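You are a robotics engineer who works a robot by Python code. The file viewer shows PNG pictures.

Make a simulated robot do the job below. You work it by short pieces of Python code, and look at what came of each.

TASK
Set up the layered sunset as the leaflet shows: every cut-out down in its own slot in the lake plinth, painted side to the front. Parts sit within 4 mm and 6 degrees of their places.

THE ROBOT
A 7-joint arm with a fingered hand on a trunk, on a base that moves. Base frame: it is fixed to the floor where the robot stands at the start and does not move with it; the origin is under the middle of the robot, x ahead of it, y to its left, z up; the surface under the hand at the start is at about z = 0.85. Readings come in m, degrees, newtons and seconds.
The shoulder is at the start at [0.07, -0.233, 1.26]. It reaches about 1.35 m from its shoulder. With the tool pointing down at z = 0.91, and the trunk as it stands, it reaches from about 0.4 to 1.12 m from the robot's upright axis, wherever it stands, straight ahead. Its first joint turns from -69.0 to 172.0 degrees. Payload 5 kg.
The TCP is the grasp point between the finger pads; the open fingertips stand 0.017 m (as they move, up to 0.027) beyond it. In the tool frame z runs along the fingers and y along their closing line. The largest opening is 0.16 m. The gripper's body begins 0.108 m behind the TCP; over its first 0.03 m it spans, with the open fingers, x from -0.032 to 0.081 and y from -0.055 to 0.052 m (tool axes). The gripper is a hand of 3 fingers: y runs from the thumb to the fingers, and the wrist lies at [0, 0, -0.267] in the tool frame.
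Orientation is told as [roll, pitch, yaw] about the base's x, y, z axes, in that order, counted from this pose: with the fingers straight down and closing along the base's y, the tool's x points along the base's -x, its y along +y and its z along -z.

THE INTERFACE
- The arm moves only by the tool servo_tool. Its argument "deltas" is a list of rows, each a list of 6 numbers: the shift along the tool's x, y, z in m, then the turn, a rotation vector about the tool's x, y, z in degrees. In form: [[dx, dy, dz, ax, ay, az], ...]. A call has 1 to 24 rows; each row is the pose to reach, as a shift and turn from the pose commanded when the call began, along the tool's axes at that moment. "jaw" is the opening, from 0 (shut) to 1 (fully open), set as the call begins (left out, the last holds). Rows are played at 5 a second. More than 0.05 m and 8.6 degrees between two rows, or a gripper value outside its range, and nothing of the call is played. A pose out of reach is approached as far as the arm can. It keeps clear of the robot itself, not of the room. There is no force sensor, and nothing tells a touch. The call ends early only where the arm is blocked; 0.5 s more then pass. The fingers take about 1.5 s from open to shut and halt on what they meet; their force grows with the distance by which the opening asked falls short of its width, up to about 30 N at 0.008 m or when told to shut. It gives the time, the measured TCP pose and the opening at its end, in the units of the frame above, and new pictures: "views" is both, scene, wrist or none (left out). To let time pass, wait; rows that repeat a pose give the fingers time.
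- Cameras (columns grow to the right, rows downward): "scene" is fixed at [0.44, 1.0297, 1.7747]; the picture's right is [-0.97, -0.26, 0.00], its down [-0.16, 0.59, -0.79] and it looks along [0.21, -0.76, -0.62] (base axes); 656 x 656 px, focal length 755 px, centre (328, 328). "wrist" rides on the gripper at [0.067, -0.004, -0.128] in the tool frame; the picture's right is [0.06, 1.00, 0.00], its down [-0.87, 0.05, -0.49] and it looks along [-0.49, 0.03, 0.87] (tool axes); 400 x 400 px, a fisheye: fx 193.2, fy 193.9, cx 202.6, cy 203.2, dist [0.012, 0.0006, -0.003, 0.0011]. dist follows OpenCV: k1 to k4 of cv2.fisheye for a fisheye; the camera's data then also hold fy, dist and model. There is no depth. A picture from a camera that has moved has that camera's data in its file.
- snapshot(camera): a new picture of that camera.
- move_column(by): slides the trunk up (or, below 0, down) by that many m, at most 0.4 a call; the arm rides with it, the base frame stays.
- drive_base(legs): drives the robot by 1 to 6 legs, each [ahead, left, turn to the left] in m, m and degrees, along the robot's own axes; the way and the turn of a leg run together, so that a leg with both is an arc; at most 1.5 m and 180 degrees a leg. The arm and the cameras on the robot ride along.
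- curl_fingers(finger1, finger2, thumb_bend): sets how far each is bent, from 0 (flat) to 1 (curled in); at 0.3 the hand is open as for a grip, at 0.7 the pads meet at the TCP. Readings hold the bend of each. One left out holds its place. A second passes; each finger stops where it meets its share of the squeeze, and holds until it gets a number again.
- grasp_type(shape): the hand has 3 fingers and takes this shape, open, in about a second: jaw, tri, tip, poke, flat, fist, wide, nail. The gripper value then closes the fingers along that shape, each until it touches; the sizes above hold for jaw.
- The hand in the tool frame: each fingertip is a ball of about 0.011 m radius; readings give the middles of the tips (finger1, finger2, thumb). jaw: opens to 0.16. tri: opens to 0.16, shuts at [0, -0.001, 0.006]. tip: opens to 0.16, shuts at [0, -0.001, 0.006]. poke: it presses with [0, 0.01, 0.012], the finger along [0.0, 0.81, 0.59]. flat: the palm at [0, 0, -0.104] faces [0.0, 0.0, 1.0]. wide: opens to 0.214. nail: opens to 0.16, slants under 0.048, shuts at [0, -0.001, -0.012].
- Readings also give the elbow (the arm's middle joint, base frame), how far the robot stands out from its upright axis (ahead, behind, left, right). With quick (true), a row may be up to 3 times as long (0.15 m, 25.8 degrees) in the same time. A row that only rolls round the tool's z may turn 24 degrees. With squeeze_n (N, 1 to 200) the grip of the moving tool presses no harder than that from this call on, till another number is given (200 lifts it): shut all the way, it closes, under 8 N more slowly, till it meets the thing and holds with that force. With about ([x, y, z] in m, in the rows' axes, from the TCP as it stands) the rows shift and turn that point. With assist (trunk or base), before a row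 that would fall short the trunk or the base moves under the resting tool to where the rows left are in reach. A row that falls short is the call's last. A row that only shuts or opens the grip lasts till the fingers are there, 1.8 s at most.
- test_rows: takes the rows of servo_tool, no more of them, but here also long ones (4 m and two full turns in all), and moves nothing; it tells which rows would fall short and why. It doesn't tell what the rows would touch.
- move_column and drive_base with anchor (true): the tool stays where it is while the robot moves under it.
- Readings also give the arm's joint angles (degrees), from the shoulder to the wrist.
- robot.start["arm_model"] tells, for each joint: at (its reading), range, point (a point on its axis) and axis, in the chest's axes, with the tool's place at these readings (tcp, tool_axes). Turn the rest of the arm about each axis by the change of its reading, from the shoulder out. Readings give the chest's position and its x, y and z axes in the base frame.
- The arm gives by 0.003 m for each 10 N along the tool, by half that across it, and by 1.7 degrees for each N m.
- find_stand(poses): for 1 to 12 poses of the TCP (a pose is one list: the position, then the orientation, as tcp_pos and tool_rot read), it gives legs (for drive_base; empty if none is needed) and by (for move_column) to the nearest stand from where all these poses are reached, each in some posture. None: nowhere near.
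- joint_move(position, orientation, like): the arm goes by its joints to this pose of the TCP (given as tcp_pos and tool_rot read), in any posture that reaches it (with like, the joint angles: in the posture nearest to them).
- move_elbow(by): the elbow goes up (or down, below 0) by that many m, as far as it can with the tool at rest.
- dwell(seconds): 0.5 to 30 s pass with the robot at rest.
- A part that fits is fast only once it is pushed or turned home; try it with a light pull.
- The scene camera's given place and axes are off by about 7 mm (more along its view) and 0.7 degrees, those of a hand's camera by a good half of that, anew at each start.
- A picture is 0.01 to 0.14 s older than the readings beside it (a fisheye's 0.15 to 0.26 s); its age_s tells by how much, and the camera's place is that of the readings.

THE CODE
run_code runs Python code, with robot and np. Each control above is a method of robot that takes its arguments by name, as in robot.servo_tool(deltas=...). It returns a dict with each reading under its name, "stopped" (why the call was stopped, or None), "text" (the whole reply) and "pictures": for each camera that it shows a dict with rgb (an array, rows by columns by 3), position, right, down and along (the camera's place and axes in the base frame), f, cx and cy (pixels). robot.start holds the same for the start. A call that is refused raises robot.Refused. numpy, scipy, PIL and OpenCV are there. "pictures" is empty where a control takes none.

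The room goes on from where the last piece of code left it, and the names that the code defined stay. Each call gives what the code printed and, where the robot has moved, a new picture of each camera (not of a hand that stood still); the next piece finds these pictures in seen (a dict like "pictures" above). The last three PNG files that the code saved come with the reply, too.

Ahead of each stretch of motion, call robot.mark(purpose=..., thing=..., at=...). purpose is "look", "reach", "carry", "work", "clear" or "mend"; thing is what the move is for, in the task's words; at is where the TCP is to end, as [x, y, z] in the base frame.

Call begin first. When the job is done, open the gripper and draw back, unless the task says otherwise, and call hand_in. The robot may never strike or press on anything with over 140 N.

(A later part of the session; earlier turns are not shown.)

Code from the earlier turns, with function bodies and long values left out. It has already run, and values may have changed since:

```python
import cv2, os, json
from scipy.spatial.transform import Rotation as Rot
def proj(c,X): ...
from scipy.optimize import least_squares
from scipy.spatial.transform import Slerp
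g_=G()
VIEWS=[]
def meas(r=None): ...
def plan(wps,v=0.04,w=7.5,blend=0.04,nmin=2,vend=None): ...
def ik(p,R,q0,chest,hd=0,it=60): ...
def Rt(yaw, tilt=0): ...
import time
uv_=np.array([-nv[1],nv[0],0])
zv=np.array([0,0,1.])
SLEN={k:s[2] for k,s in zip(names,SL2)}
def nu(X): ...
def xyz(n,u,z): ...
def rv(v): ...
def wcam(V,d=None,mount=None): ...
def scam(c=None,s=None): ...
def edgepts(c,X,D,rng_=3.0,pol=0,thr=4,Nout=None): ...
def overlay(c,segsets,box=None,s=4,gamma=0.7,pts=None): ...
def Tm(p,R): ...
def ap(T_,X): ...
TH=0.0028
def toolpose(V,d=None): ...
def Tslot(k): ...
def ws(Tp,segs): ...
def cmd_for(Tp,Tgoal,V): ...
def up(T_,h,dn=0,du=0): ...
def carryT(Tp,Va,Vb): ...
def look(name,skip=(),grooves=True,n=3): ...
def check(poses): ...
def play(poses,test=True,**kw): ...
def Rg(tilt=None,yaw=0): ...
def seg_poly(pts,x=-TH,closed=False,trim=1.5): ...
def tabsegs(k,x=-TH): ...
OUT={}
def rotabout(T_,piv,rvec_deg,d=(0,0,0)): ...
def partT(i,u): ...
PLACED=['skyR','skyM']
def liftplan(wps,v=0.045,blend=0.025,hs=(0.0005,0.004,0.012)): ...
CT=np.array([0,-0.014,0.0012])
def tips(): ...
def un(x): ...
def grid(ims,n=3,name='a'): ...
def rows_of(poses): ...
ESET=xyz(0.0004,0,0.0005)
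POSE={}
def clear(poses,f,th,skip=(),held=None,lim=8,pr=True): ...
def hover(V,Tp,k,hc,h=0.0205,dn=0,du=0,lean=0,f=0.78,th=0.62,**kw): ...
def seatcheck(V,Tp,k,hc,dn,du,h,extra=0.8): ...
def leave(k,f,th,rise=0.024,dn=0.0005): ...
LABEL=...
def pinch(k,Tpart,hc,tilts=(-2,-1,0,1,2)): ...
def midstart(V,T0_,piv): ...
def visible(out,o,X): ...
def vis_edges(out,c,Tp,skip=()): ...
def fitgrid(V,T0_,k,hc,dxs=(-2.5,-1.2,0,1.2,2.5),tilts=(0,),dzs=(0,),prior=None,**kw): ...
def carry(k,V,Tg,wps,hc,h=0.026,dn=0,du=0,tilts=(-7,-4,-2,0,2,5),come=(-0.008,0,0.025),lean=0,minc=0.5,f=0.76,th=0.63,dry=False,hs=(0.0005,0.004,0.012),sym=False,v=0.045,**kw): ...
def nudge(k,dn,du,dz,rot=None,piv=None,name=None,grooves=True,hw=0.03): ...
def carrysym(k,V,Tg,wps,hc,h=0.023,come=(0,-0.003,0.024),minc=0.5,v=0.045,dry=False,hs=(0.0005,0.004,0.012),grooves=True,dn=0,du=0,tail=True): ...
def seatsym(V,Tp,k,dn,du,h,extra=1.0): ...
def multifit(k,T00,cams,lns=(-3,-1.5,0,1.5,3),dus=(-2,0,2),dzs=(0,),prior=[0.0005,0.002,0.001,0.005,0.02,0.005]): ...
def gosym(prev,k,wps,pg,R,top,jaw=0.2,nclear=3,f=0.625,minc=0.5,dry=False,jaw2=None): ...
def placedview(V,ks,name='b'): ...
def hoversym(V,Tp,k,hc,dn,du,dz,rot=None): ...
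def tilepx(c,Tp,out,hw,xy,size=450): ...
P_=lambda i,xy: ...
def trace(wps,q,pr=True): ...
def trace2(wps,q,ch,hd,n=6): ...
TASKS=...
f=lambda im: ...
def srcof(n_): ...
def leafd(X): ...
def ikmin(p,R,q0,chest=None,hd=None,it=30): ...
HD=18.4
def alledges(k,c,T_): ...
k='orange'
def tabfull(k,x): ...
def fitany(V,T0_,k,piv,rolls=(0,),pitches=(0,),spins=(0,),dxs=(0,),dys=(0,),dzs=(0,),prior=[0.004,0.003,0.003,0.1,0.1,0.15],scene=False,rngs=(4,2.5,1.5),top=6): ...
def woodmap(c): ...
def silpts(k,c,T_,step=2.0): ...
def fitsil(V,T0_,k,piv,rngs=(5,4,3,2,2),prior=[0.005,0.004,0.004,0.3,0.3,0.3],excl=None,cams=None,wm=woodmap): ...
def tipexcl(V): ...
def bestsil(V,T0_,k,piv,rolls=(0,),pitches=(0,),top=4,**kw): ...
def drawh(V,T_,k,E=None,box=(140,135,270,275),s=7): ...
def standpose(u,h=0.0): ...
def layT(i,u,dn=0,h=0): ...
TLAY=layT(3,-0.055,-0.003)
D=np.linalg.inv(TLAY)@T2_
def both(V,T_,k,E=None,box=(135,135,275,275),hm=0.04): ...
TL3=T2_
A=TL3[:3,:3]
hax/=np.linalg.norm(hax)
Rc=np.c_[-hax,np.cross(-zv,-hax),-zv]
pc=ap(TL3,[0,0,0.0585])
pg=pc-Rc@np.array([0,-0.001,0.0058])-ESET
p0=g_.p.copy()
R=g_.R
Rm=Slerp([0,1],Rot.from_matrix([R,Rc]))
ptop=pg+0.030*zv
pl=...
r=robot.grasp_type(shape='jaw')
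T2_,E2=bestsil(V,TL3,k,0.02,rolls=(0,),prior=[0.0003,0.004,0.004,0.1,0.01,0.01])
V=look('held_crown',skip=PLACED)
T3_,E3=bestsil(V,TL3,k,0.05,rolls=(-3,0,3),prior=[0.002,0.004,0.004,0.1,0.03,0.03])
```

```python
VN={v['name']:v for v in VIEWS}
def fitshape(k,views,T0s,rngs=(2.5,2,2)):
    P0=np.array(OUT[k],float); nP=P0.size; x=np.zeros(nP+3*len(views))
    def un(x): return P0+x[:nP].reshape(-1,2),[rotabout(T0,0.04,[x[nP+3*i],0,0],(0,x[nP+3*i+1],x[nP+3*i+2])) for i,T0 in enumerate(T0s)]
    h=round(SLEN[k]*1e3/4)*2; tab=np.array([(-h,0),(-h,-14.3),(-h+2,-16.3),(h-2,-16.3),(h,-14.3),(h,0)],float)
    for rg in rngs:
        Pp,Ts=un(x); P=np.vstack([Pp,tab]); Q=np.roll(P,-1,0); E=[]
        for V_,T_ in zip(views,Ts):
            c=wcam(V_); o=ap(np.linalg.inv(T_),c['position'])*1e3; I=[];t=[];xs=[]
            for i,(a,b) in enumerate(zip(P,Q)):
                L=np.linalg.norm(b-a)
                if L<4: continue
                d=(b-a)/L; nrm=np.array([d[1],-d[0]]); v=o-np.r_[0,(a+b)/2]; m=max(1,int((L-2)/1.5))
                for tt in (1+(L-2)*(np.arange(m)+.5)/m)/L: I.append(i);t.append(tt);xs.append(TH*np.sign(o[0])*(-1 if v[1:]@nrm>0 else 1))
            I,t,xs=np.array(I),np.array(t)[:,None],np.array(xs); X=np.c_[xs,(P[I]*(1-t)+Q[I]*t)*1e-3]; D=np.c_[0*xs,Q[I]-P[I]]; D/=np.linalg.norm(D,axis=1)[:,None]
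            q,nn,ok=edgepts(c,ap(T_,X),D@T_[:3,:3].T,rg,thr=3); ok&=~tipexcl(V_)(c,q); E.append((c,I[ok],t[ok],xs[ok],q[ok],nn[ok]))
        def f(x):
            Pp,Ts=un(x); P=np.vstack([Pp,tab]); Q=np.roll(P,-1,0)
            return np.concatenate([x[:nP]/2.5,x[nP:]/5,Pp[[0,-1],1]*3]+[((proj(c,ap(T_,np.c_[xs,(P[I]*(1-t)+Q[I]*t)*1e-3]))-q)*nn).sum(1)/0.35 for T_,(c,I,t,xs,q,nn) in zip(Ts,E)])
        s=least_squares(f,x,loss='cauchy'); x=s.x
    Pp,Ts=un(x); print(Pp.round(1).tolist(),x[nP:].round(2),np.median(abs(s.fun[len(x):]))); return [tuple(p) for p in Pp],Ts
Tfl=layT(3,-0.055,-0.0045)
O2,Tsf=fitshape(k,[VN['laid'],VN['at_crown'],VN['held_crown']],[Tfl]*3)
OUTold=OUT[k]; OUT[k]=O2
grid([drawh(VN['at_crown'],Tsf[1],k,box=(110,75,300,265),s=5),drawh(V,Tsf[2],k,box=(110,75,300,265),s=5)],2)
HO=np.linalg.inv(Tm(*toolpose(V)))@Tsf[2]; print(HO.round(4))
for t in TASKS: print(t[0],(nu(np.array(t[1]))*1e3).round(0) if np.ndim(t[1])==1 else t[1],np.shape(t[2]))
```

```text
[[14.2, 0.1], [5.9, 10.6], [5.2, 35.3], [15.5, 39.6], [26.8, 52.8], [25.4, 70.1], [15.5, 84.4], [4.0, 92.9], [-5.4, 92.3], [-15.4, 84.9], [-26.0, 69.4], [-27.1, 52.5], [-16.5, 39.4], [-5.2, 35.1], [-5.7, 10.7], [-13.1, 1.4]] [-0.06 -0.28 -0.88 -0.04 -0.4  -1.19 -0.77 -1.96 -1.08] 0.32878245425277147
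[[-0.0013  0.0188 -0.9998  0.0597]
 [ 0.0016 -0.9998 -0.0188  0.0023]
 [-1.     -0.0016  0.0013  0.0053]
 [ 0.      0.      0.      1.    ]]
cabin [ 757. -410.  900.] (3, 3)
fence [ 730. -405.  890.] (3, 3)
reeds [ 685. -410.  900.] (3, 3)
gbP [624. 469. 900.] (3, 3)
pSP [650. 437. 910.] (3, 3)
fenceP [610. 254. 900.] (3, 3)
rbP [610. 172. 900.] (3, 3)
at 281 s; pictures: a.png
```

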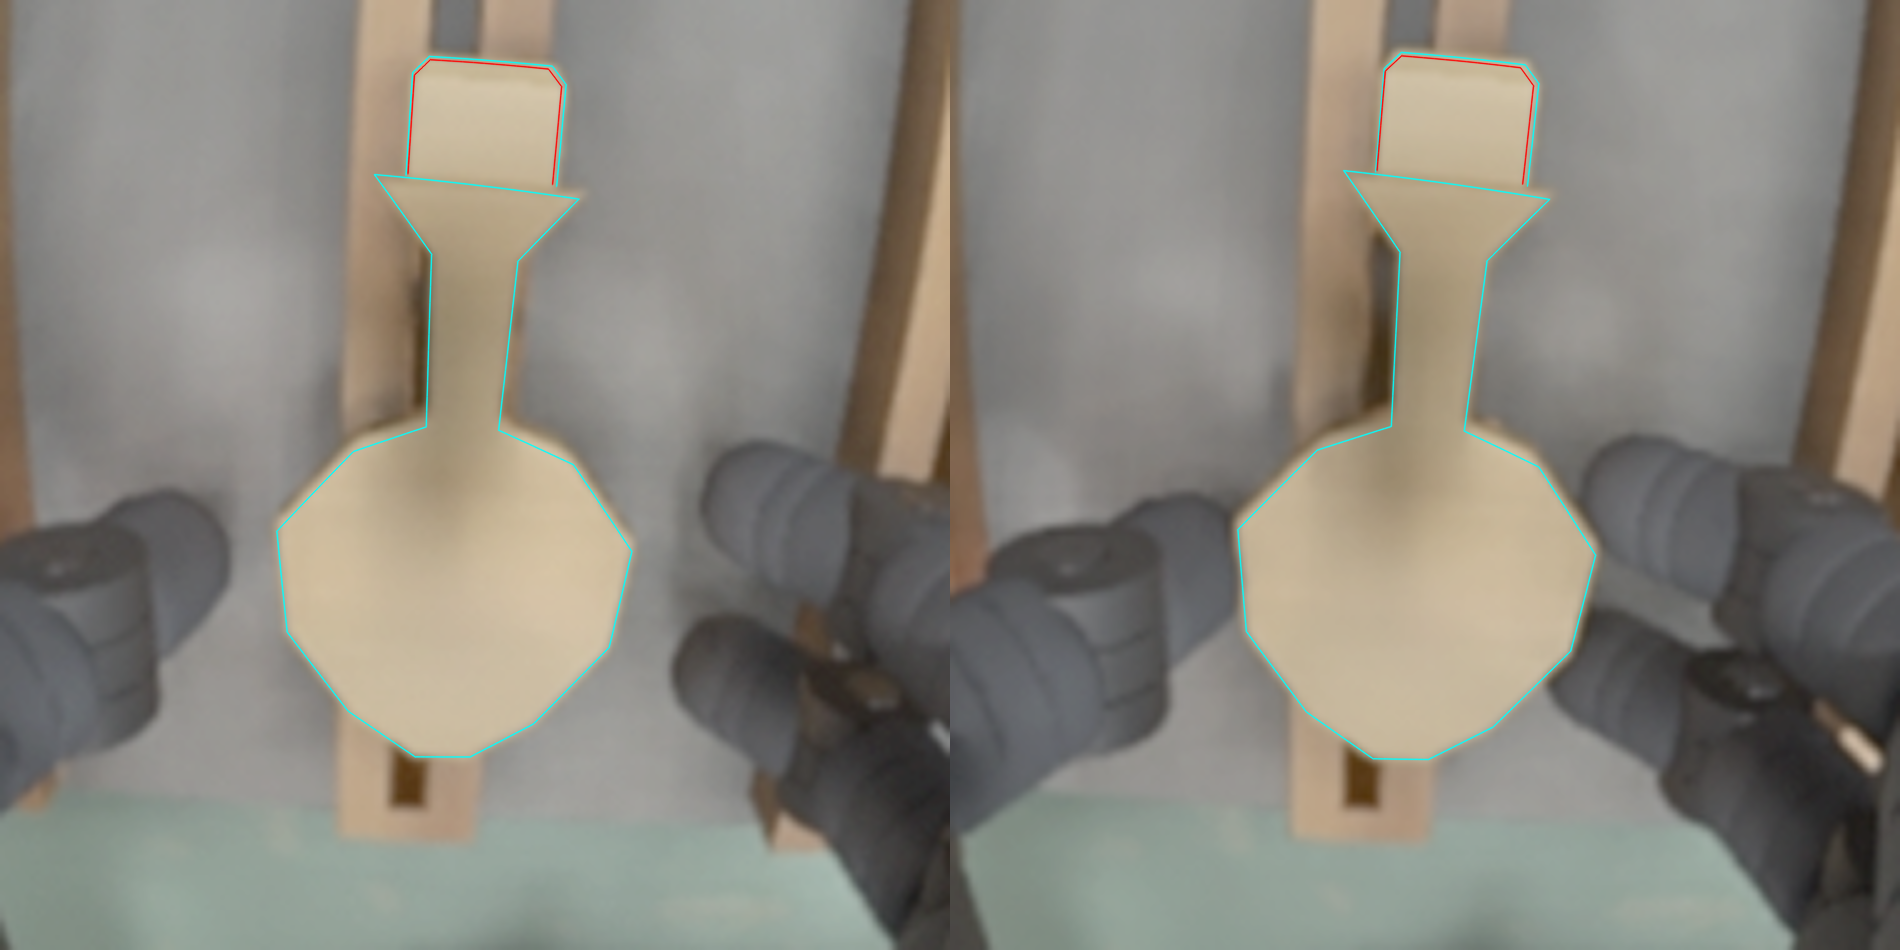

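```python
def standpose(u,h=0.0):
    Tg_=up(partT(0,u),0.0025+h)@Tm([0,0,0],rv(zv*np.pi))
    Th=Tg_@np.linalg.inv(HO); return Th[:3,3],Th[:3,:3],Tg_
RY=rv(zv*np.pi)@Rg(24)
qn=np.array(g_.last['joint angles']); CH=np.array(g_.last['chest position'])
def evalstand(dn,du,dh,dz,us,pr=False):
    hd=HD+dh; B=np.array([0.0041,0.4739,0]); Q=rv(zv*np.radians(dh)); ch=B+xyz(dn,du,0)+Q@(CH-B)+dz*zv
    p0=B+xyz(dn,du,0)+Q@(g_.p+0.08*zv-B); R0_=Q@g_.R
    q=ikmin(g_.p+0.08*zv,g_.R,qn)[0]
    ps,Rs,Tg_=standpose(us); py=ap(Tg_,[0,0,0.06])-RY@CT; po=ap(Tslot('orange'),[0,0,0.06])-Rg(24)@CT
    segs={'toH':[(p0+dz*zv,R0_),(ps+0.08*zv,Rs),(ps,Rs)],
          'toY':[(ps,Rs),(ps+xyz(-0.04,0,0.02),Rs),(ps+xyz(-0.03,0,0.12),Rt(-30,30)),(py+0.09*zv,RY),(py,RY)],
          'toS':[(py,RY),(py+0.07*zv,RY),(xyz(0.63,0.0,1.0),Rt(0,0)),(po+0.05*zv,Rg(24)),(po,Rg(24))]}
    out={}
    for nm,w in segs.items():
        res=trace2(w,q,ch,hd,n=4); q=res[-1][0]; out[nm]=(min(r[2] for r in res),max(r[1] for r in res))
        if pr:
            for r in res[3::4]: print(nm,r[0].round(0),'e %.4f m %.0f'%(r[1],r[2]),(nu(r[3])*1e3).round(0))
    for nm,p,R in TASKS:
        q2,e,m,pts=ik(np.array(p),R,q,ch,hd,it=40); out[nm]=(m,e)
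        if pr: print(nm,q2.round(0),'e %.4f m %.0f'%(e,m),(nu(pts[3])*1e3).round(0))
    return out
t0=time.time(); allr=[]
for dn in(-0.2,-0.26):
  for du in(0,-0.07):
    for dz in(0,-0.09):
      for us in(-0.02,-0.1):
        o=evalstand(dn,du,0,dz,us); sc_=min(m-e*1000 for m,e in o.values()); allr.append((sc_,dn,du,dz,us))
        print(dn,du,dz,us,round(sc_),{a:int(round(b[0]-1000*b[1])) for a,b in o.items()})
print(time.time()-t0)
```

```text
-0.2 0 0 -0.02 5 {'toH': 9, 'toY': 7, 'toS': 12, 'cabin': 23, 'fence': 16, 'reeds': 5, 'gbP': 5, 'pSP': 10, 'fenceP': 21, 'rbP': 23}
-0.2 0 0 -0.1 5 {'toH': 12, 'toY': 10, 'toS': 13, 'cabin': 23, 'fence': 16, 'reeds': 5, 'gbP': 5, 'pSP': 10, 'fenceP': 21, 'rbP': 23}
-0.2 0 -0.09 -0.02 4 {'toH': 18, 'toY': 4, 'toS': 6, 'cabin': 36, 'fence': 28, 'reeds': 16, 'gbP': 5, 'pSP': 11, 'fenceP': 20, 'rbP': 21}
-0.2 0 -0.09 -0.1 5 {'toH': 22, 'toY': 5, 'toS': 7, 'cabin': 36, 'fence': 28, 'reeds': 16, 'gbP': 5, 'pSP': 11, 'fenceP': 20, 'rbP': 21}
-0.2 -0.07 0 -0.02 1 {'toH': 6, 'toY': 2, 'toS': 11, 'cabin': 40, 'fence': 30, 'reeds': 16, 'gbP': 1, 'pSP': 5, 'fenceP': 21, 'rbP': 22}
-0.2 -0.07 0 -0.1 1 {'toH': 10, 'toY': 7, 'toS': 12, 'cabin': 40, 'fence': 30, 'reeds': 16, 'gbP': 1, 'pSP': 5, 'fenceP': 21, 'rbP': 22}
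-0.2 -0.07 -0.09 -0.02 1 {'toH': 13, 'toY': 4, 'toS': 5, 'cabin': 40, 'fence': 36, 'reeds': 24, 'gbP': 1, 'pSP': 6, 'fenceP': 20, 'rbP': 20}
-0.2 -0.07 -0.09 -0.1 1 {'toH': 19, 'toY': 4, 'toS': 6, 'cabin': 40, 'fence': 36, 'reeds': 24, 'gbP': 1, 'pSP': 6, 'fenceP': 20, 'rbP': 20}
-0.26 0 0 -0.02 -174 {'toH': 17, 'toY': 6, 'toS': 7, 'cabin': -95, 'fence': -124, 'reeds': -174, 'gbP': 3, 'pSP': 9, 'fenceP': 26, 'rbP': 31}
-0.26 0 0 -0.1 -174 {'toH': 18, 'toY': 6, 'toS': 7, 'cabin': -95, 'fence': -124, 'reeds': -174, 'gbP': 3, 'pSP': 9, 'fenceP': 26, 'rbP': 31}
-0.26 0 -0.09 -0.02 -178 {'toH': 24, 'toY': 1, 'toS': 2, 'cabin': 7, 'fence': 2, 'reeds': -178, 'gbP': 3, 'pSP': 9, 'fenceP': 27, 'rbP': 29}
-0.26 0 -0.09 -0.1 -178 {'toH': 27, 'toY': 3, 'toS': 4, 'cabin': 7, 'fence': 2, 'reeds': -178, 'gbP': 3, 'pSP': 9, 'fenceP': 27, 'rbP': 29}
-0.26 -0.07 0 -0.02 -13 {'toH': 15, 'toY': 5, 'toS': 6, 'cabin': 13, 'fence': 8, 'reeds': -5, 'gbP': -13, 'pSP': 4, 'fenceP': 20, 'rbP': 28}
-0.26 -0.07 0 -0.1 -13 {'toH': 17, 'toY': 6, 'toS': 7, 'cabin': 13, 'fence': 8, 'reeds': -5, 'gbP': -13, 'pSP': 4, 'fenceP': 20, 'rbP': 28}
-0.26 -0.07 -0.09 -0.02 -12 {'toH': 19, 'toY': -11, 'toS': 1, 'cabin': 24, 'fence': 19, 'reeds': 10, 'gbP': -12, 'pSP': 4, 'fenceP': 21, 'rbP': 28}
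-0.26 -0.07 -0.09 -0.1 -12 {'toH': 25, 'toY': 1, 'toS': 2, 'cabin': 24, 'fence': 19, 'reeds': 10, 'gbP': -12, 'pSP': 4, 'fenceP': 21, 'rbP': 28}
11.267956256866455
at 281 s; pictures: none, as the robot has not moved
```

```python
o=evalstand(-0.22,-0.02,0,0,-0.03,pr=True)
for dn in(-0.2,-0.23):
  for du in(0.0,-0.04):
    for dh in(-8,8):
      for dz in (0,-0.05):
        o=evalstand(dn,du,dh,dz,-0.03); sc_=min(m-e*1000 for m,e in o.values())
        print(dn,du,dh,dz,round(sc_),{a:int(round(b[0]-1000*b[1])) for a,b in o.items()})
```

```text
toH [ 43. 105. -98. 120.  62. -32. -17.] e 0.0000 m 22 [  60. -258. 1342.]
toH [ 27.  98. -92. 114.  73. -32. -18.] e 0.0000 m 11 [ 120. -240. 1295.]
toY [ 33. 100. -99. 119.  76. -30. -22.] e 0.0000 m 8 [  99. -247. 1315.]
toY [ 32. 117. -43. 116. -50.  -2.  72.] e 0.0000 m 28 [  22. -231. 1478.]
toY [-45. 138. -13.  71. -63.  65. 114.] e 0.0000 m 9 [ 338.   68. 1529.]
toY [-51. 133.  -6.  71. -60.  59. 118.] e 0.0000 m 14 [ 354.   42. 1475.]
toS [-46. 137. -12.  71. -62.  64. 115.] e 0.0000 m 10 [ 341.   61. 1518.]
toS [-23. 124.  -8.  91. -55.  31.  42.] e 0.0000 m 23 [ 233.  -76. 1537.]
toS [-26. 119.   8. 111. -50.  -4. -28.] e 0.0000 m 28 [ 240.  -97. 1498.]
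toS [-31. 118.   9. 110. -47.  -7. -29.] e 0.0000 m 29 [ 257.  -96. 1473.]
cabin [-47. 107. -10.  43. -18.  42. -63.] e 0.0000 m 19 [ 251. -149. 1344.]
fence [-53. 111. -14.  41. -17.  50. -58.] e 0.0000 m 13 [ 277. -125. 1349.]
reeds [-64. 115. -22.  34.  -5.  67. -44.] e 0.0000 m 2 [ 311.  -91. 1335.]
gbP [-58. 144.  33.  95. -52.  23. -10.] e 0.0000 m 3 [ 395.  172. 1481.]
pSP [-55. 139.  32. 106. -49.  -3.  -7.] e 0.0000 m 8 [ 377.  120. 1490.]
fenceP [-39. 121.  13. 120. -43. -24. -19.] e 0.0000 m 24 [ 290.  -62. 1468.]
rbP [-26. 110.   4. 119. -45. -23. -31.] e 0.0000 m 25 [ 228. -146. 1423.]
-0.2 0.0 -8 0 -56 {'toH': 20, 'toY': 3, 'toS': 4, 'cabin': 5, 'fence': 2, 'reeds': -56, 'gbP': -22, 'pSP': 2, 'fenceP': 19, 'rbP': 26}
-0.2 0.0 -8 -0.05 -19 {'toH': 21, 'toY': 0, 'toS': 1, 'cabin': 12, 'fence': 8, 'reeds': 1, 'gbP': -19, 'pSP': 3, 'fenceP': 20, 'rbP': 25}
-0.2 0.0 8 0 5 {'toH': 5, 'toY': 5, 'toS': 18, 'cabin': 40, 'fence': 37, 'reeds': 21, 'gbP': 13, 'pSP': 18, 'fenceP': 19, 'rbP': 21}
-0.2 0.0 8 -0.05 13 {'toH': 13, 'toY': 13, 'toS': 14, 'cabin': 40, 'fence': 38, 'reeds': 28, 'gbP': 13, 'pSP': 19, 'fenceP': 18, 'rbP': 20}
-0.2 -0.04 -8 0 -47 {'toH': 19, 'toY': 3, 'toS': 4, 'cabin': 12, 'fence': 8, 'reeds': 2, 'gbP': -47, 'pSP': -5, 'fenceP': 15, 'rbP': 22}
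-0.2 -0.04 -8 -0.05 -44 {'toH': 19, 'toY': -3, 'toS': 1, 'cabin': 18, 'fence': 14, 'reeds': 7, 'gbP': -44, 'pSP': -1, 'fenceP': 16, 'rbP': 24}
-0.2 -0.04 8 0 2 {'toH': 2, 'toY': 2, 'toS': 18, 'cabin': 44, 'fence': 44, 'reeds': 30, 'gbP': 11, 'pSP': 15, 'fenceP': 19, 'rbP': 20}
-0.2 -0.04 8 -0.05 11 {'toH': 11, 'toY': 11, 'toS': 14, 'cabin': 41, 'fence': 41, 'reeds': 35, 'gbP': 11, 'pSP': 16, 'fenceP': 17, 'rbP': 19}
-0.23 0.0 -8 0 -157 {'toH': 24, 'toY': 0, 'toS': 1, 'cabin': -61, 'fence': -85, 'reeds': -157, 'gbP': -34, 'pSP': 1, 'fenceP': 17, 'rbP': 24}
-0.23 0.0 -8 -0.05 -107 {'toH': 24, 'toY': -33, 'toS': -18, 'cabin': 2, 'fence': -9, 'reeds': -107, 'gbP': -32, 'pSP': 2, 'fenceP': 19, 'rbP': 26}
-0.23 0.0 8 0 -6 {'toH': 6, 'toY': 6, 'toS': 17, 'cabin': 32, 'fence': 23, 'reeds': -6, 'gbP': 12, 'pSP': 18, 'fenceP': 23, 'rbP': 24}
-0.23 0.0 8 -0.05 12 {'toH': 14, 'toY': 12, 'toS': 13, 'cabin': 33, 'fence': 32, 'reeds': 12, 'gbP': 13, 'pSP': 18, 'fenceP': 22, 'rbP': 23}
-0.23 -0.04 -8 0 -65 {'toH': 23, 'toY': -1, 'toS': 1, 'cabin': 3, 'fence': 1, 'reeds': -65, 'gbP': -63, 'pSP': -10, 'fenceP': 14, 'rbP': 20}
-0.23 -0.04 -8 -0.05 -59 {'toH': 22, 'toY': -36, 'toS': -22, 'cabin': 10, 'fence': 7, 'reeds': -1, 'gbP': -59, 'pSP': -6, 'fenceP': 15, 'rbP': 22}
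-0.23 -0.04 8 0 4 {'toH': 5, 'toY': 4, 'toS': 16, 'cabin': 41, 'fence': 38, 'reeds': 17, 'gbP': 10, 'pSP': 15, 'fenceP': 22, 'rbP': 24}
-0.23 -0.04 8 -0.05 10 {'toH': 12, 'toY': 11, 'toS': 13, 'cabin': 42, 'fence': 39, 'reeds': 24, 'gbP': 10, 'pSP': 15, 'fenceP': 21, 'rbP': 22}
at 281 s; pictures: none, as the robot has not moved
```

```python
for dn,du,dh,dz in[(-0.21,0,10,-0.07),(-0.21,0.02,12,-0.08),(-0.22,0.02,14,-0.09),(-0.22,0.0,12,-0.09),(-0.21,0.04,14,-0.08),(-0.22,0.05,18,-0.1),(-0.2,0.03,10,-0.06)]:
    for us in(-0.01,-0.04):
        o=evalstand(dn,du,dh,dz,us); sc_=min(m-e*1000 for m,e in o.values())
        print(dn,du,dh,dz,us,round(sc_),{a:int(round(b[0]-1000*b[1])) for a,b in o.items()})
o=evalstand(-0.21,0.02,12,-0.08,-0.02,pr=True)
print(g_.last['text'])
```

```text
-0.21 0 10 -0.07 -0.01 10 {'toH': 15, 'toY': 10, 'toS': 13, 'cabin': 38, 'fence': 35, 'reeds': 30, 'gbP': 15, 'pSP': 20, 'fenceP': 18, 'rbP': 20}
-0.21 0 10 -0.07 -0.04 9 {'toH': 17, 'toY': 9, 'toS': 14, 'cabin': 38, 'fence': 35, 'reeds': 30, 'gbP': 15, 'pSP': 20, 'fenceP': 18, 'rbP': 20}
-0.21 0.02 12 -0.08 -0.01 7 {'toH': 16, 'toY': 7, 'toS': 14, 'cabin': 32, 'fence': 30, 'reeds': 22, 'gbP': 18, 'pSP': 23, 'fenceP': 18, 'rbP': 20}
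-0.21 0.02 12 -0.08 -0.04 5 {'toH': 16, 'toY': 5, 'toS': 14, 'cabin': 32, 'fence': 30, 'reeds': 22, 'gbP': 18, 'pSP': 23, 'fenceP': 18, 'rbP': 20}
-0.22 0.02 14 -0.09 -0.01 5 {'toH': 15, 'toY': 5, 'toS': 14, 'cabin': 28, 'fence': 26, 'reeds': 14, 'gbP': 19, 'pSP': 25, 'fenceP': 19, 'rbP': 21}
-0.22 0.02 14 -0.09 -0.04 2 {'toH': 14, 'toY': 2, 'toS': 14, 'cabin': 28, 'fence': 26, 'reeds': 14, 'gbP': 19, 'pSP': 25, 'fenceP': 19, 'rbP': 21}
-0.22 0.0 12 -0.09 -0.01 7 {'toH': 17, 'toY': 7, 'toS': 13, 'cabin': 35, 'fence': 32, 'reeds': 26, 'gbP': 16, 'pSP': 22, 'fenceP': 19, 'rbP': 21}
-0.22 0.0 12 -0.09 -0.04 6 {'toH': 16, 'toY': 6, 'toS': 13, 'cabin': 35, 'fence': 32, 'reeds': 26, 'gbP': 16, 'pSP': 22, 'fenceP': 19, 'rbP': 21}
-0.21 0.04 14 -0.08 -0.01 2 {'toH': 14, 'toY': 2, 'toS': 15, 'cabin': 24, 'fence': 23, 'reeds': 3, 'gbP': 21, 'pSP': 26, 'fenceP': 18, 'rbP': 21}
-0.21 0.04 14 -0.08 -0.04 0 {'toH': 13, 'toY': 0, 'toS': 15, 'cabin': 24, 'fence': 23, 'reeds': 3, 'gbP': 21, 'pSP': 26, 'fenceP': 18, 'rbP': 21}
-0.22 0.05 18 -0.1 -0.01 -71 {'toH': 10, 'toY': -71, 'toS': 15, 'cabin': 8, 'fence': 4, 'reeds': -48, 'gbP': 23, 'pSP': 27, 'fenceP': 19, 'rbP': 22}
-0.22 0.05 18 -0.1 -0.04 -73 {'toH': 9, 'toY': -73, 'toS': 15, 'cabin': 8, 'fence': 4, 'reeds': -48, 'gbP': 23, 'pSP': 27, 'fenceP': 19, 'rbP': 22}
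-0.2 0.03 10 -0.06 -0.01 9 {'toH': 16, 'toY': 9, 'toS': 15, 'cabin': 32, 'fence': 31, 'reeds': 23, 'gbP': 17, 'pSP': 23, 'fenceP': 18, 'rbP': 20}
-0.2 0.03 10 -0.06 -0.04 7 {'toH': 17, 'toY': 7, 'toS': 15, 'cabin': 32, 'fence': 31, 'reeds': 23, 'gbP': 17, 'pSP': 23, 'fenceP': 18, 'rbP': 20}
toH [  61.  129. -113.  123.   52.  -25.   -9.] e 0.0000 m 18 [ -12. -190. 1328.]
toH [  59.  120. -122.  119.   65.  -25.  -12.] e 0.0000 m 19 [  66. -184. 1296.]
toY [  63.  125. -124.  123.   63.  -23.  -15.] e 0.0000 m 21 [   8. -194. 1302.]
toY [ 53. 133. -60. 115. -54.   7.  65.] e 0.0000 m 14 [ -20. -159. 1416.]
toY [-27. 134. -40.  73. -61.  70. 107.] e 0.0000 m 13 [ 342.  145. 1505.]
toY [-28. 128. -35.  74. -60.  62. 112.] e 0.0000 m 19 [ 354.  104. 1457.]
toS [-27. 133. -39.  74. -61.  68. 109.] e 0.0000 m 14 [ 344.  135. 1495.]
toS [  5. 128. -41.  91. -54.  38.  36.] e 0.0000 m 19 [ 211.   -7. 1513.]
toS [ 19. 121. -34. 114. -53.   3. -34.] e 0.0000 m 26 [ 189.  -71. 1452.]
toS [ 19. 118. -37. 114. -51.  -2. -34.] e 0.0000 m 29 [ 205.  -77. 1422.]
cabin [ 10. 102. -66.  34. -25.  52. -73.] e 0.0000 m 32 [ 274.  -86. 1273.]
fence [ -7. 103. -59.  32. -25.  59. -70.] e 0.0000 m 30 [ 298.  -66. 1273.]
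reeds [-31. 102. -58.  24.  -2.  77. -47.] e 0.0000 m 22 [ 324.  -45. 1251.]
gbP [-36. 129.  15. 104. -56.  24. -12.] e 0.0000 m 18 [ 384.  163. 1457.]
pSP [-28. 124.  11. 114. -55.  -1. -10.] e 0.0000 m 23 [ 358.  100. 1447.]
fenceP [ 17. 115. -34. 126. -50. -19. -25.] e 0.0000 m 18 [ 227.  -76. 1398.]
rbP [ 32. 117. -52. 124. -46. -16. -35.] e 0.0000 m 20 [ 165. -116. 1392.]
clock: 281.3
tcp_pos: [0.8388, -0.113, 0.8854]
tool_rot: [0.0, -0.2, 83.1]
gripper_width: 0.0477
shape: jaw
bend: [0.58, 0.59, 0.58]
fingertips: [[0.0151, 0.0342, 0.0054], [-0.0152, 0.0337, 0.0052], [0.0007, -0.035, 0.0039]]
joint angles: [-30.9, 124.1, -11.9, 91.6, -41.7, 27.3, -44.1]
elbow: [0.4734, -0.1067, 1.5058]
joints allow a turn about the tool's z of: [230.0, -150.0]
trunk travel left (down, up): [-0.651, 0.289]
robot x, y, heading: [0.0042, 0.474, 18.3]
stands out: [0.688, 0.28, 0.28, 0.909]
chest position: [0.011, 0.4678, 1.2593]
chest axes: [[0.9482, 0.3177, -0.0032], [-0.3177, 0.9482, 0.0064], [0.005, -0.0051, 1.0]]
at 281 s; pictures: none, as the robot has not moved
```

```python
Vc=V; Tc_=Tsf[2]; POSE.pop('orange',None)
pA=xyz(0.745,-0.012,0.985); RA=Rt(55,15)
pl=liftplan([(g_.p+xyz(-0.01,0,0.045),g_.R),(pA,RA)],v=0.04,blend=0.025,hs=(0.001,0.006,0.014))
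print(len(pl),check(pl)); clear(pl[2:],0.58,0.58,held=(k,HO),lim=25)
q=np.array(g_.last['joint angles'])
for p,R in pl[::3]+pl[-1:]: q,e,pts=ikmin(p,R,q)
print(q.round(0))
B=np.array([0.0041,0.4739,0])
for t in(0.25,0.5,0.75,1):
    Q=rv(zv*np.radians(10*t)); ch=B+xyz(-0.21*t,0,0)+Q@(CH-B); q,e,pts=ikmin(pA,RA,q,ch,HD+10*t); print(q.round(0),round(e,4),(nu(pts[3])*1e3).round(0))
robot.mark(purpose='carry',thing=LABEL['orange'],at=standpose(-0.02)[0].tolist())
play(pl); tips()
V=look('crown_up',skip=PLACED)
T4_,E4=bestsil(V,carryT(Tc_,Vc,V),k,0.05,rolls=(0,),pitches=(-3,0,3),prior=[0.002,0.004,0.004,0.1,0.1,0.1])
both(V,carryT(Tc_,Vc,V),k,None,box=(110,75,300,265))
```

```text
11 (True, 'every row is in reach')
clear f0.58 th0.58 {'rail2': (21.4, 'f2 distal', '0/37'), 'rail3': (13.5, 'th distal', '0/37')}
[ 12. 120. -36. 113. -47.   9. -10.]
[ 11. 119. -36. 107. -48.  11. -12.] 0.0 [ 289. -148. 1517.]
[  8. 118. -35. 101. -48.  13. -14.] 0.0 [ 276. -129. 1506.]
[  6. 116. -33.  94. -49.  16. -16.] 0.0 [ 263. -106. 1494.]
[  2. 115. -32.  86. -49.  18. -19.] 0.0 [ 250.  -80. 1480.]
t 284.0 tcp [0.7375, -0.1159, 0.9832] [-12.1, -8.2, 48.0] err mm [ 1.4 -0.3 -1.8] [-0.07  0.43  0.11] w 0.046 q [9.5, 123.2, -36.0, 114.4, -44.1, 9.5, -8.5]
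bend [0.58, 0.59, 0.59] tips [[15.1, 34.2, 5.4], [-15.4, 32.2, 6.4], [-0.1, -34.9, 5.6]]
  (frames: 12)
crown_up feat 99 slots 0 rms 0.75 | vs cmd: vis [ 1.9  0.9 -0.3] [-0.13  0.27  0.18] read [ 1.5 -0.1 -1.8] sd [0.27 0.45 0.26]
0.677 (0, 0) [72] o [59.9  3.1  2.6] up [-1.    -0.018  0.016] nrm [-0.016  0.024 -1.   ]
0.69 (0, -3) [73] o [59.9  3.2  2.6] up [-1.    -0.019  0.015] nrm [-0.016  0.024 -1.   ]
0.69 (0, 3) [73] o [59.9  3.2  2.6] up [-1.    -0.019  0.015] nrm [-0.016  0.024 -1.   ]
tips in part [[-1.4, -31.9, 44.2], [-1.9, -30.5, 74.8], [-3.0, 36.9, 60.7]]
at 284 s; pictures: scene, wrist, a.png
```

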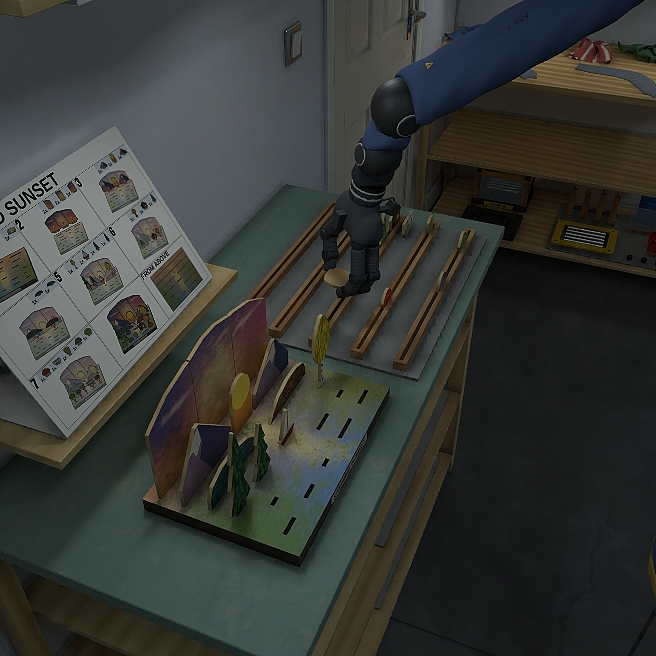

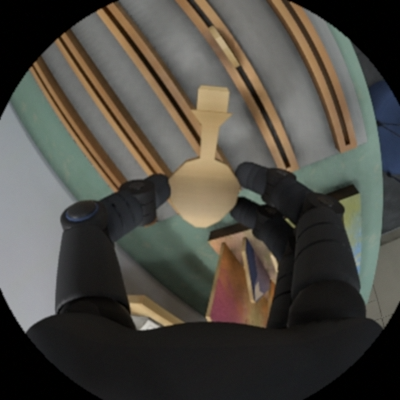

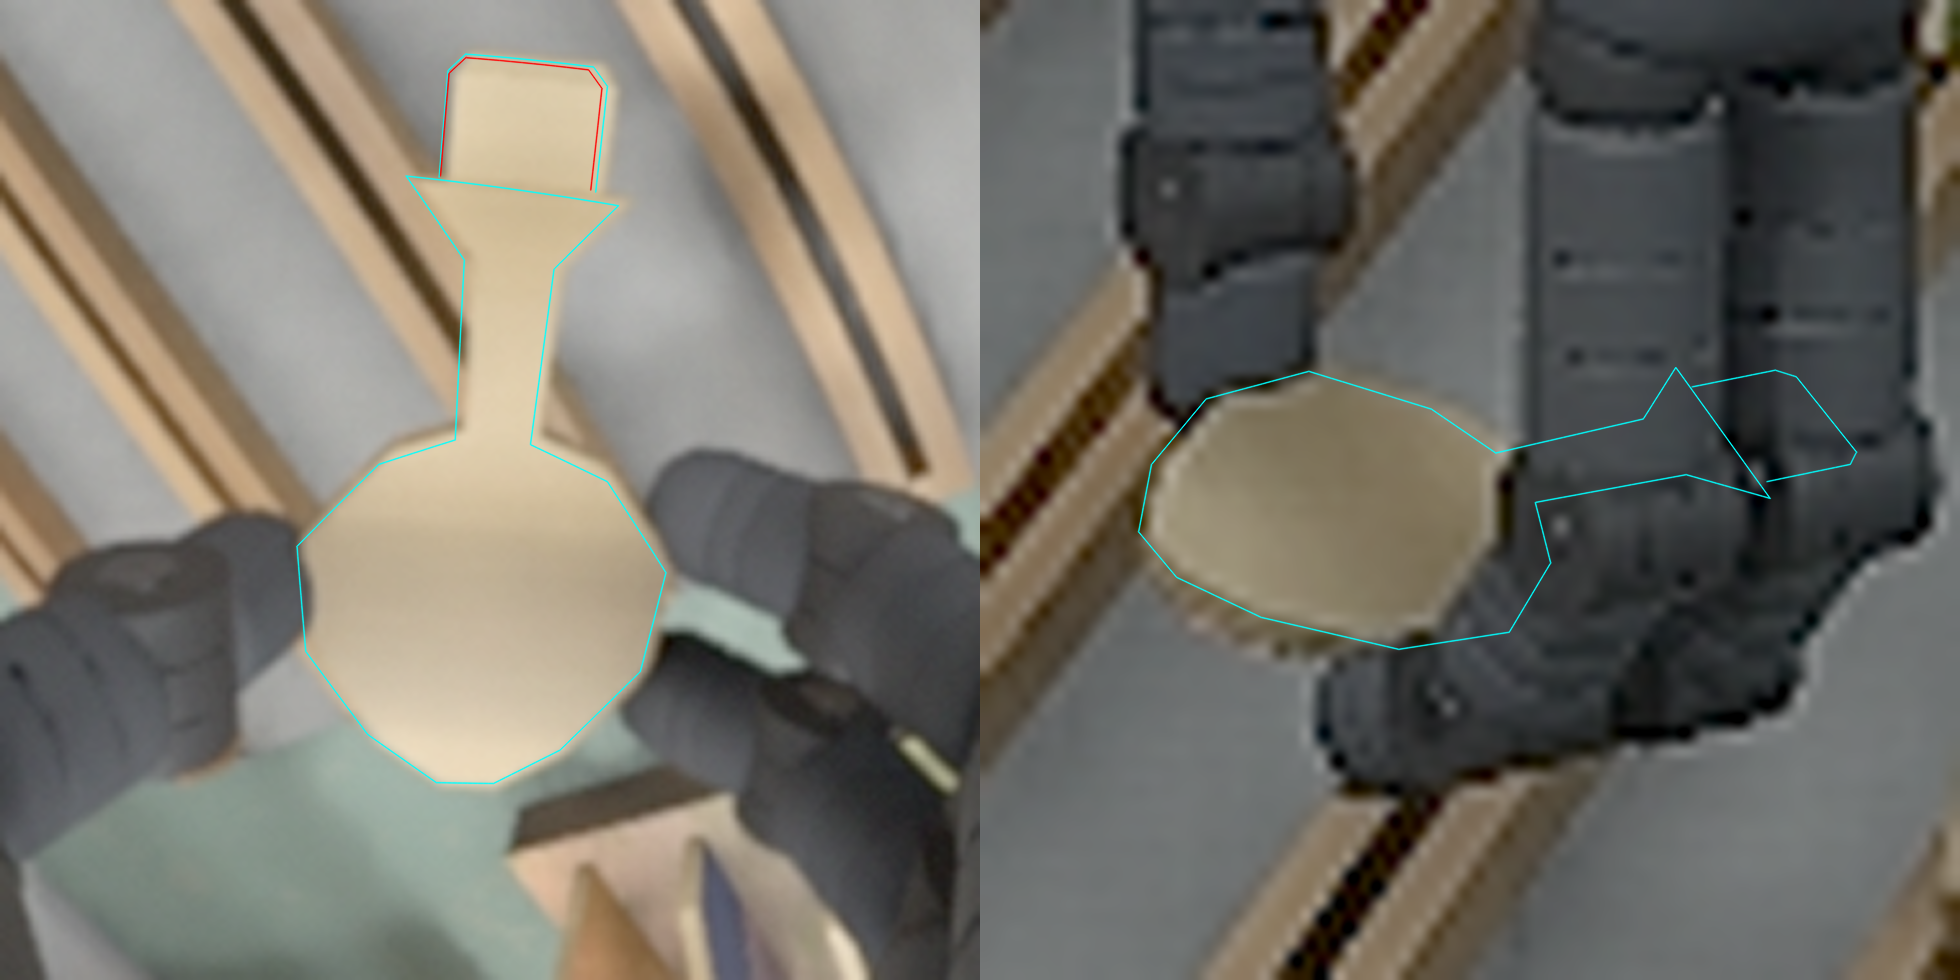

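```python
def fit6(V_,T0_,k,piv,rngs=(3,2,2,1.5),prior=[0.004,0.004,0.004,0.2,0.2,0.2],scene=False,pr=True,zmin=-99):
    h=round(SLEN[k]*1e3/4)*2; P=np.vstack([np.array(OUT[k],float),[(-h,0),(-h,-14.3),(-h+2,-16.3),(h-2,-16.3),(h,-14.3),(h,0)]]); Q=np.roll(P,-1,0)
    x=np.zeros(6); P_=lambda x:rotabout(T0_,piv,np.degrees(x[3:]),x[:3]*1e3); cams=[(wcam(V_),0.35)]+([(scam(V_['scene']),0.35)] if scene else [])
    for rg in rngs:
        T_=P_(x); E=[]
        for c,sg in cams:
            o=ap(np.linalg.inv(T_),c['position'])*1e3; X=[];D=[]
            for i,(a,b) in enumerate(zip(P,Q)):
                L=np.linalg.norm(b-a)
                if L<4: continue
                d=(b-a)/L; nrm=np.array([d[1],-d[0]]); v=o-np.r_[0,(a+b)/2]; m=max(1,int((L-2)/1.5))
                for tt in (1+(L-2)*(np.arange(m)+.5)/m):
                    if (a+d*tt)[1]>zmin: X.append(np.r_[TH*np.sign(o[0])*(-1 if v[1:]@nrm>0 else 1),(a+d*tt)*1e-3]); D.append(np.r_[0,d])
            X,D=np.array(X),np.array(D)
            q,nn,ok=edgepts(c,ap(T_,X),D@T_[:3,:3].T,rg if c.get('model') else min(rg,1.5),thr=3); ok&=~tipexcl(V_)(c,q); E.append((c,X[ok],q[ok],nn[ok],sg))
        f=lambda x:np.concatenate([x/np.array(prior)]+[((proj(c,ap(P_(x),X))-q)*nn).sum(1)/sg for c,X,q,nn,sg in E])
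        s=least_squares(f,x,loss='cauchy',x_scale=1e-3); x=s.x
    T_=P_(x); Th=Tm(*toolpose(V_)); Hh=np.linalg.inv(Th)@T_; cst=np.mean(np.log1p(s.fun[6:]**2))
    if pr: print(round(cst,3),[len(e[1]) for e in E],'o',(Hh[:3,3]*1e3).round(1),'up',Hh[:3,2].round(3),'nrm',Hh[:3,0].round(3),'tips',(ap(np.linalg.inv(Hh),V_['tips'])*1e3).round(1).tolist())
    return T_,E,cst
fit6(Vc,Tc_,k,0.058)
for a in(-6,0,6): T4_,E4,_=fit6(V,rotabout(carryT(Tc_,Vc,V),0.058,[0,0,a]),k,0.058)
a=[cv2.resize((255*(v['wrist']['rgb'][75:245,130:290]/255.)**0.6).astype(np.uint8),None,fx=5.5,fy=5.5,interpolation=cv2.INTER_CUBIC) for v in (Vc,V)]
grid(a,2)
```

```text
0.187 [134] o [59.9  2.2  4.3] up [-1.    -0.017  0.007] nrm [-0.007  0.017 -1.   ] tips [[-0.2, -32.7, 44.3], [0.2, -32.7, 74.6], [0.2, 36.2, 59.8]]
0.415 [131] o [59.8  3.3  5. ] up [-1.    -0.018 -0.006] nrm [ 0.005  0.024 -1.   ] tips [[0.1, -31.7, 44.1], [-1.2, -30.3, 74.7], [-1.9, 37.1, 60.6]]
0.415 [131] o [59.8  3.3  4.9] up [-1.    -0.018 -0.006] nrm [ 0.005  0.024 -1.   ] tips [[0.0, -31.7, 44.1], [-1.2, -30.3, 74.7], [-1.9, 37.1, 60.6]]
0.376 [129] o [59.8  3.3  4.9] up [-1.    -0.019 -0.005] nrm [ 0.005  0.01  -1.   ] tips [[-0.4, -31.7, 44.1], [-1.6, -30.3, 74.6], [-1.3, 37.1, 60.6]]
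at 284 s; pictures: a.png
```

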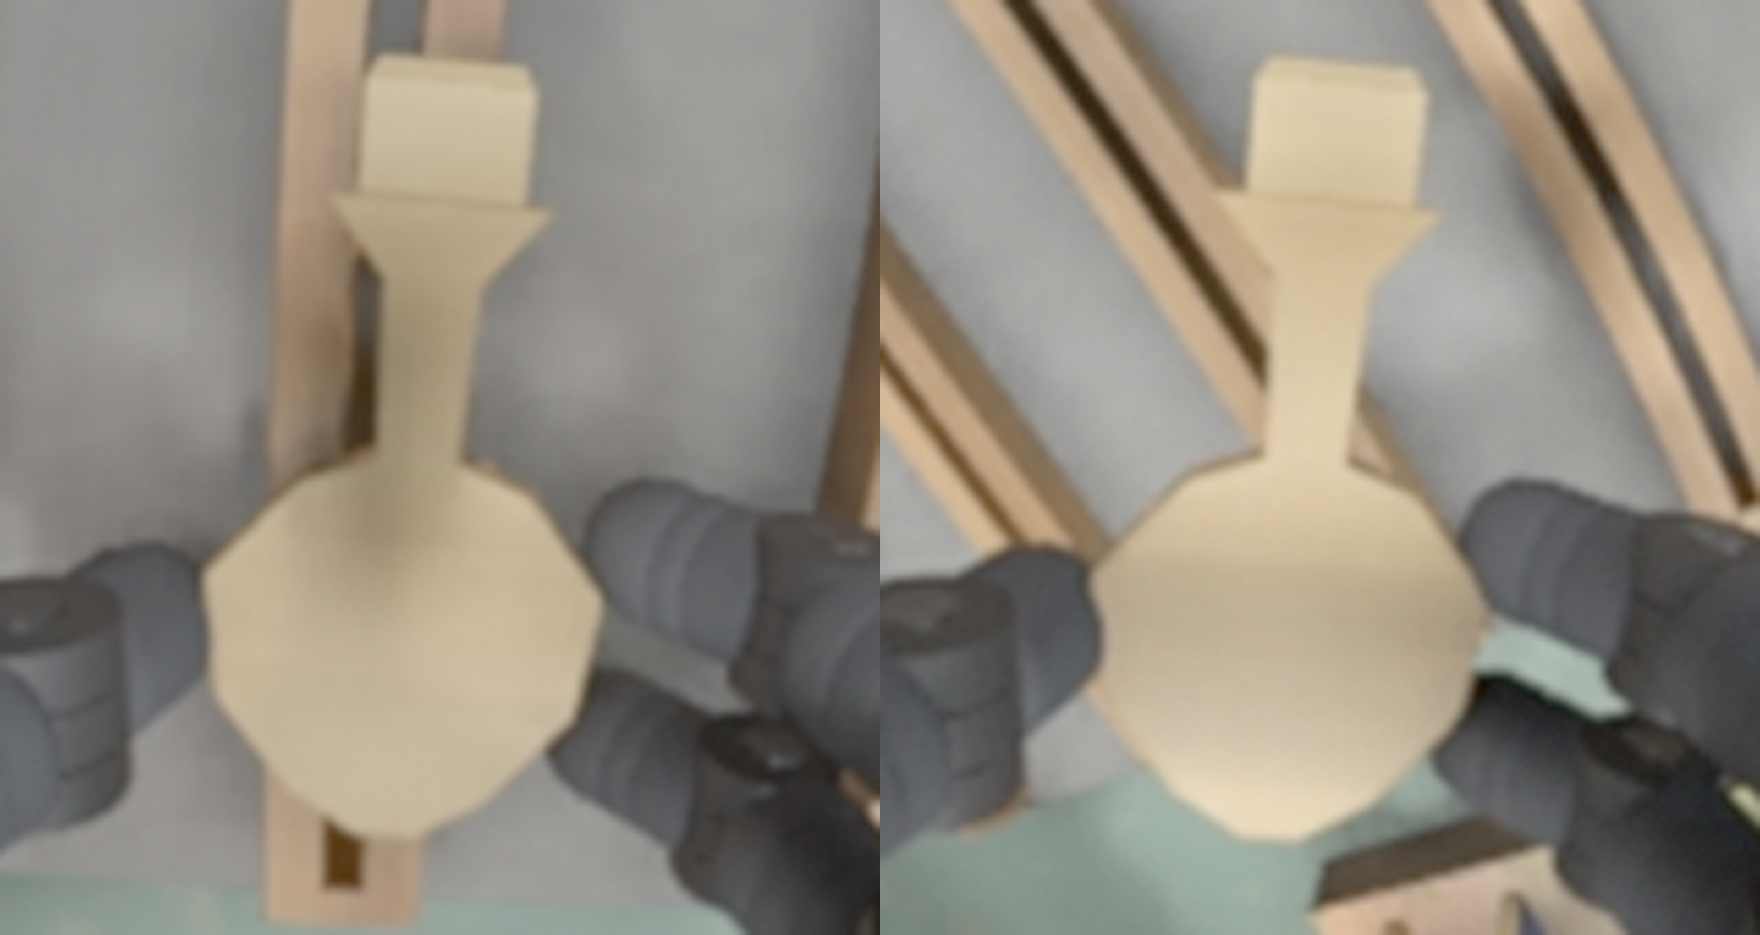

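```python
Vp=V; Tp_=T4_
r=robot.drive_base(legs=[[-0.182,0.104,10]],anchor=True); g_.last=r; print(r['text'])
p,R=meas(r); print((nu(p-g_.p)*1e3).round(1),Rot.from_matrix(R@g_.R.T).as_rotvec(degrees=True).round(2))
```

```text
clock: 289.0
tcp_pos: [0.7359, -0.1097, 0.9852]
tool_rot: [-12.3, -8.6, 48.5]
gripper_width: 0.046
shape: jaw
bend: [0.58, 0.59, 0.59]
fingertips: [[0.0151, 0.0342, 0.0054], [-0.0154, 0.0322, 0.0064], [-0.0001, -0.0349, 0.0056]]
joint angles: [0.5, 117.8, -32.6, 88.0, -45.6, 19.5, -15.6]
elbow: [0.2374, -0.1029, 1.503]
trunk travel left (down, up): [-0.651, 0.289]
robot x, y, heading: [-0.2092, 0.5, 28.8]
stands out: [0.564, 0.28, 0.28, 1.062]
chest position: [-0.1978, 0.493, 1.2612]
chest axes: [[0.8782, 0.4782, -0.0021], [-0.4782, 0.8782, 0.0069], [0.0051, -0.0051, 1.0]]
[-1.   5.8  0.2] [0.1  0.02 0.58]
at 289 s; pictures: scene, wrist
```

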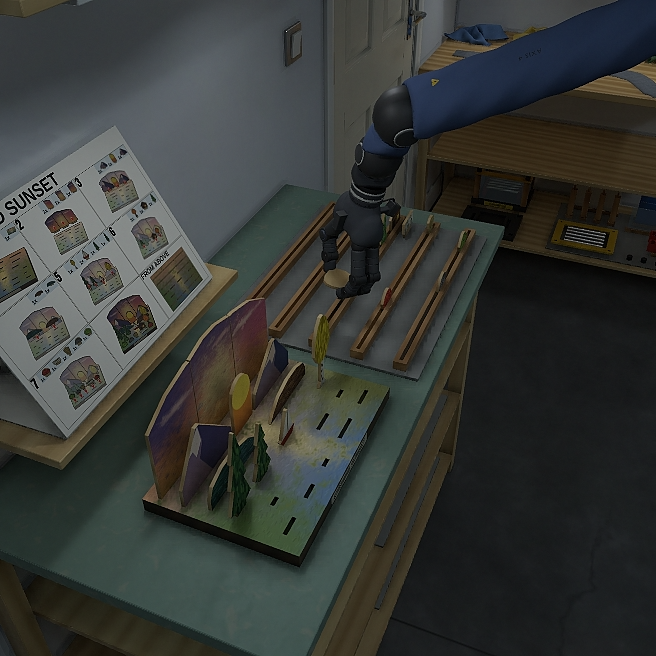

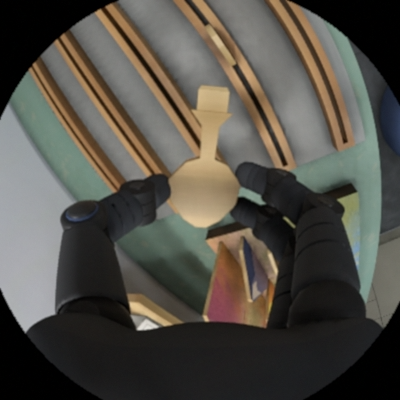

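```python
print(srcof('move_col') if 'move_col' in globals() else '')
g_.p=p-np.array([0.0007,0,0.0]); g_.R=R.copy(); CH=np.array(r['chest position']); HD=28.7
V=look('after_drive',skip=PLACED)
T5_,E5,_=fit6(V,carryT(Tp_,Vp,V),k,0.058)
HO=np.linalg.inv(Tm(*toolpose(V)))@T5_
US=-0.02
ps,Rs,Tg_=standpose(US); pe,Re=cmd_for(T5_,up(Tg_,0.07+0.0183+0.012),V)
print(nu(pe)*1e3,nu(Re.T).round(3))
Rm=Slerp([0,1],Rot.from_matrix([g_.R,Re]))
pl=plan([(xyz(0.66,-0.016,1.035),Rm(0.55).as_matrix()),(pe,Re)],v=0.04,w=7.5,blend=0.04)
print(len(pl),check(pl)); q=np.array(r['joint angles'])
for p_,R_ in pl:
    q,e,pts=ikmin(p_,R_,q); print((nu(p_)*1e3).round(0),q.round(0),round(e,4),(nu(pts[3:5])*1e3).round(0).tolist())
clear(pl,0.58,0.58,held=(k,HO),lim=30)
print(robot.test_rows(deltas=rows_of(pl))['text'])
```

```text
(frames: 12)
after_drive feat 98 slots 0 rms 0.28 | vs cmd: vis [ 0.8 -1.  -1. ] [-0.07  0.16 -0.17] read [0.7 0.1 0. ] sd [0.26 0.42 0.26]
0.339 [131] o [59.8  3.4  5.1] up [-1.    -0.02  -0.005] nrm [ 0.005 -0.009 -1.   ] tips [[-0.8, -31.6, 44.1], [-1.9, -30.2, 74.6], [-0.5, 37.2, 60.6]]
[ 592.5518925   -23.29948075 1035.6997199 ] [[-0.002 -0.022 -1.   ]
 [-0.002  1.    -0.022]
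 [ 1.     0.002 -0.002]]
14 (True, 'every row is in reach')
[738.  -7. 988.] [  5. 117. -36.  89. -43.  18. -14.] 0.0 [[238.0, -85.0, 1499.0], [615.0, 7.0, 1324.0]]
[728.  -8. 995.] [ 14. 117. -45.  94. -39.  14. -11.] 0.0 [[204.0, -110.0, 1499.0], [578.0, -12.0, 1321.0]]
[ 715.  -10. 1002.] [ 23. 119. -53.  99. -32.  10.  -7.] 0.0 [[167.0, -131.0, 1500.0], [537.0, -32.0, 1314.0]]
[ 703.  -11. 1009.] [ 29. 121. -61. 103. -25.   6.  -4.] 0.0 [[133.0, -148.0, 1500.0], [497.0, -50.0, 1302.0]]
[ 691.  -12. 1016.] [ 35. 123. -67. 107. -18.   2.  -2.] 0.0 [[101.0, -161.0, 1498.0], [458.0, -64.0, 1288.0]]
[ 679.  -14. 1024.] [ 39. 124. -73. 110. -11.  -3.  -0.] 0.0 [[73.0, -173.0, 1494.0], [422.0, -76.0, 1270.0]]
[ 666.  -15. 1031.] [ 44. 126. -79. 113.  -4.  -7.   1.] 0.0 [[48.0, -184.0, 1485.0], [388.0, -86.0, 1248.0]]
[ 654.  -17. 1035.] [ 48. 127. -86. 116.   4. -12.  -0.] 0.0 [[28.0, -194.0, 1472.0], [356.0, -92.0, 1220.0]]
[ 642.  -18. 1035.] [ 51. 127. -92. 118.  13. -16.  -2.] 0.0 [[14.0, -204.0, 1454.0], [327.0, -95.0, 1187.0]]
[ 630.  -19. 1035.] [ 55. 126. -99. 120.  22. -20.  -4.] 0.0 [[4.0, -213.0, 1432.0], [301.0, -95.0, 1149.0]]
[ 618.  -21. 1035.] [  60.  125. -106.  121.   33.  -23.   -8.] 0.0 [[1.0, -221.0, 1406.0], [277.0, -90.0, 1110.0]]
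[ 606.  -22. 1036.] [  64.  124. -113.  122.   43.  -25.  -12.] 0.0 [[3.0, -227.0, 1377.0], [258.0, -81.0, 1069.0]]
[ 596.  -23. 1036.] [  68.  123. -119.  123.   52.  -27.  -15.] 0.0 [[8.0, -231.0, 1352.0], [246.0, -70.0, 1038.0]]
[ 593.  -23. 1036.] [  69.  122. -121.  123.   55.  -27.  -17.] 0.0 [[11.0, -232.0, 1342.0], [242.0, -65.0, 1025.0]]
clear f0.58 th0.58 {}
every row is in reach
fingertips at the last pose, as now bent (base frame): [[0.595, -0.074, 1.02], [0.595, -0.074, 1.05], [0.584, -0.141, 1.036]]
at 289 s; pictures: scene, wrist
```

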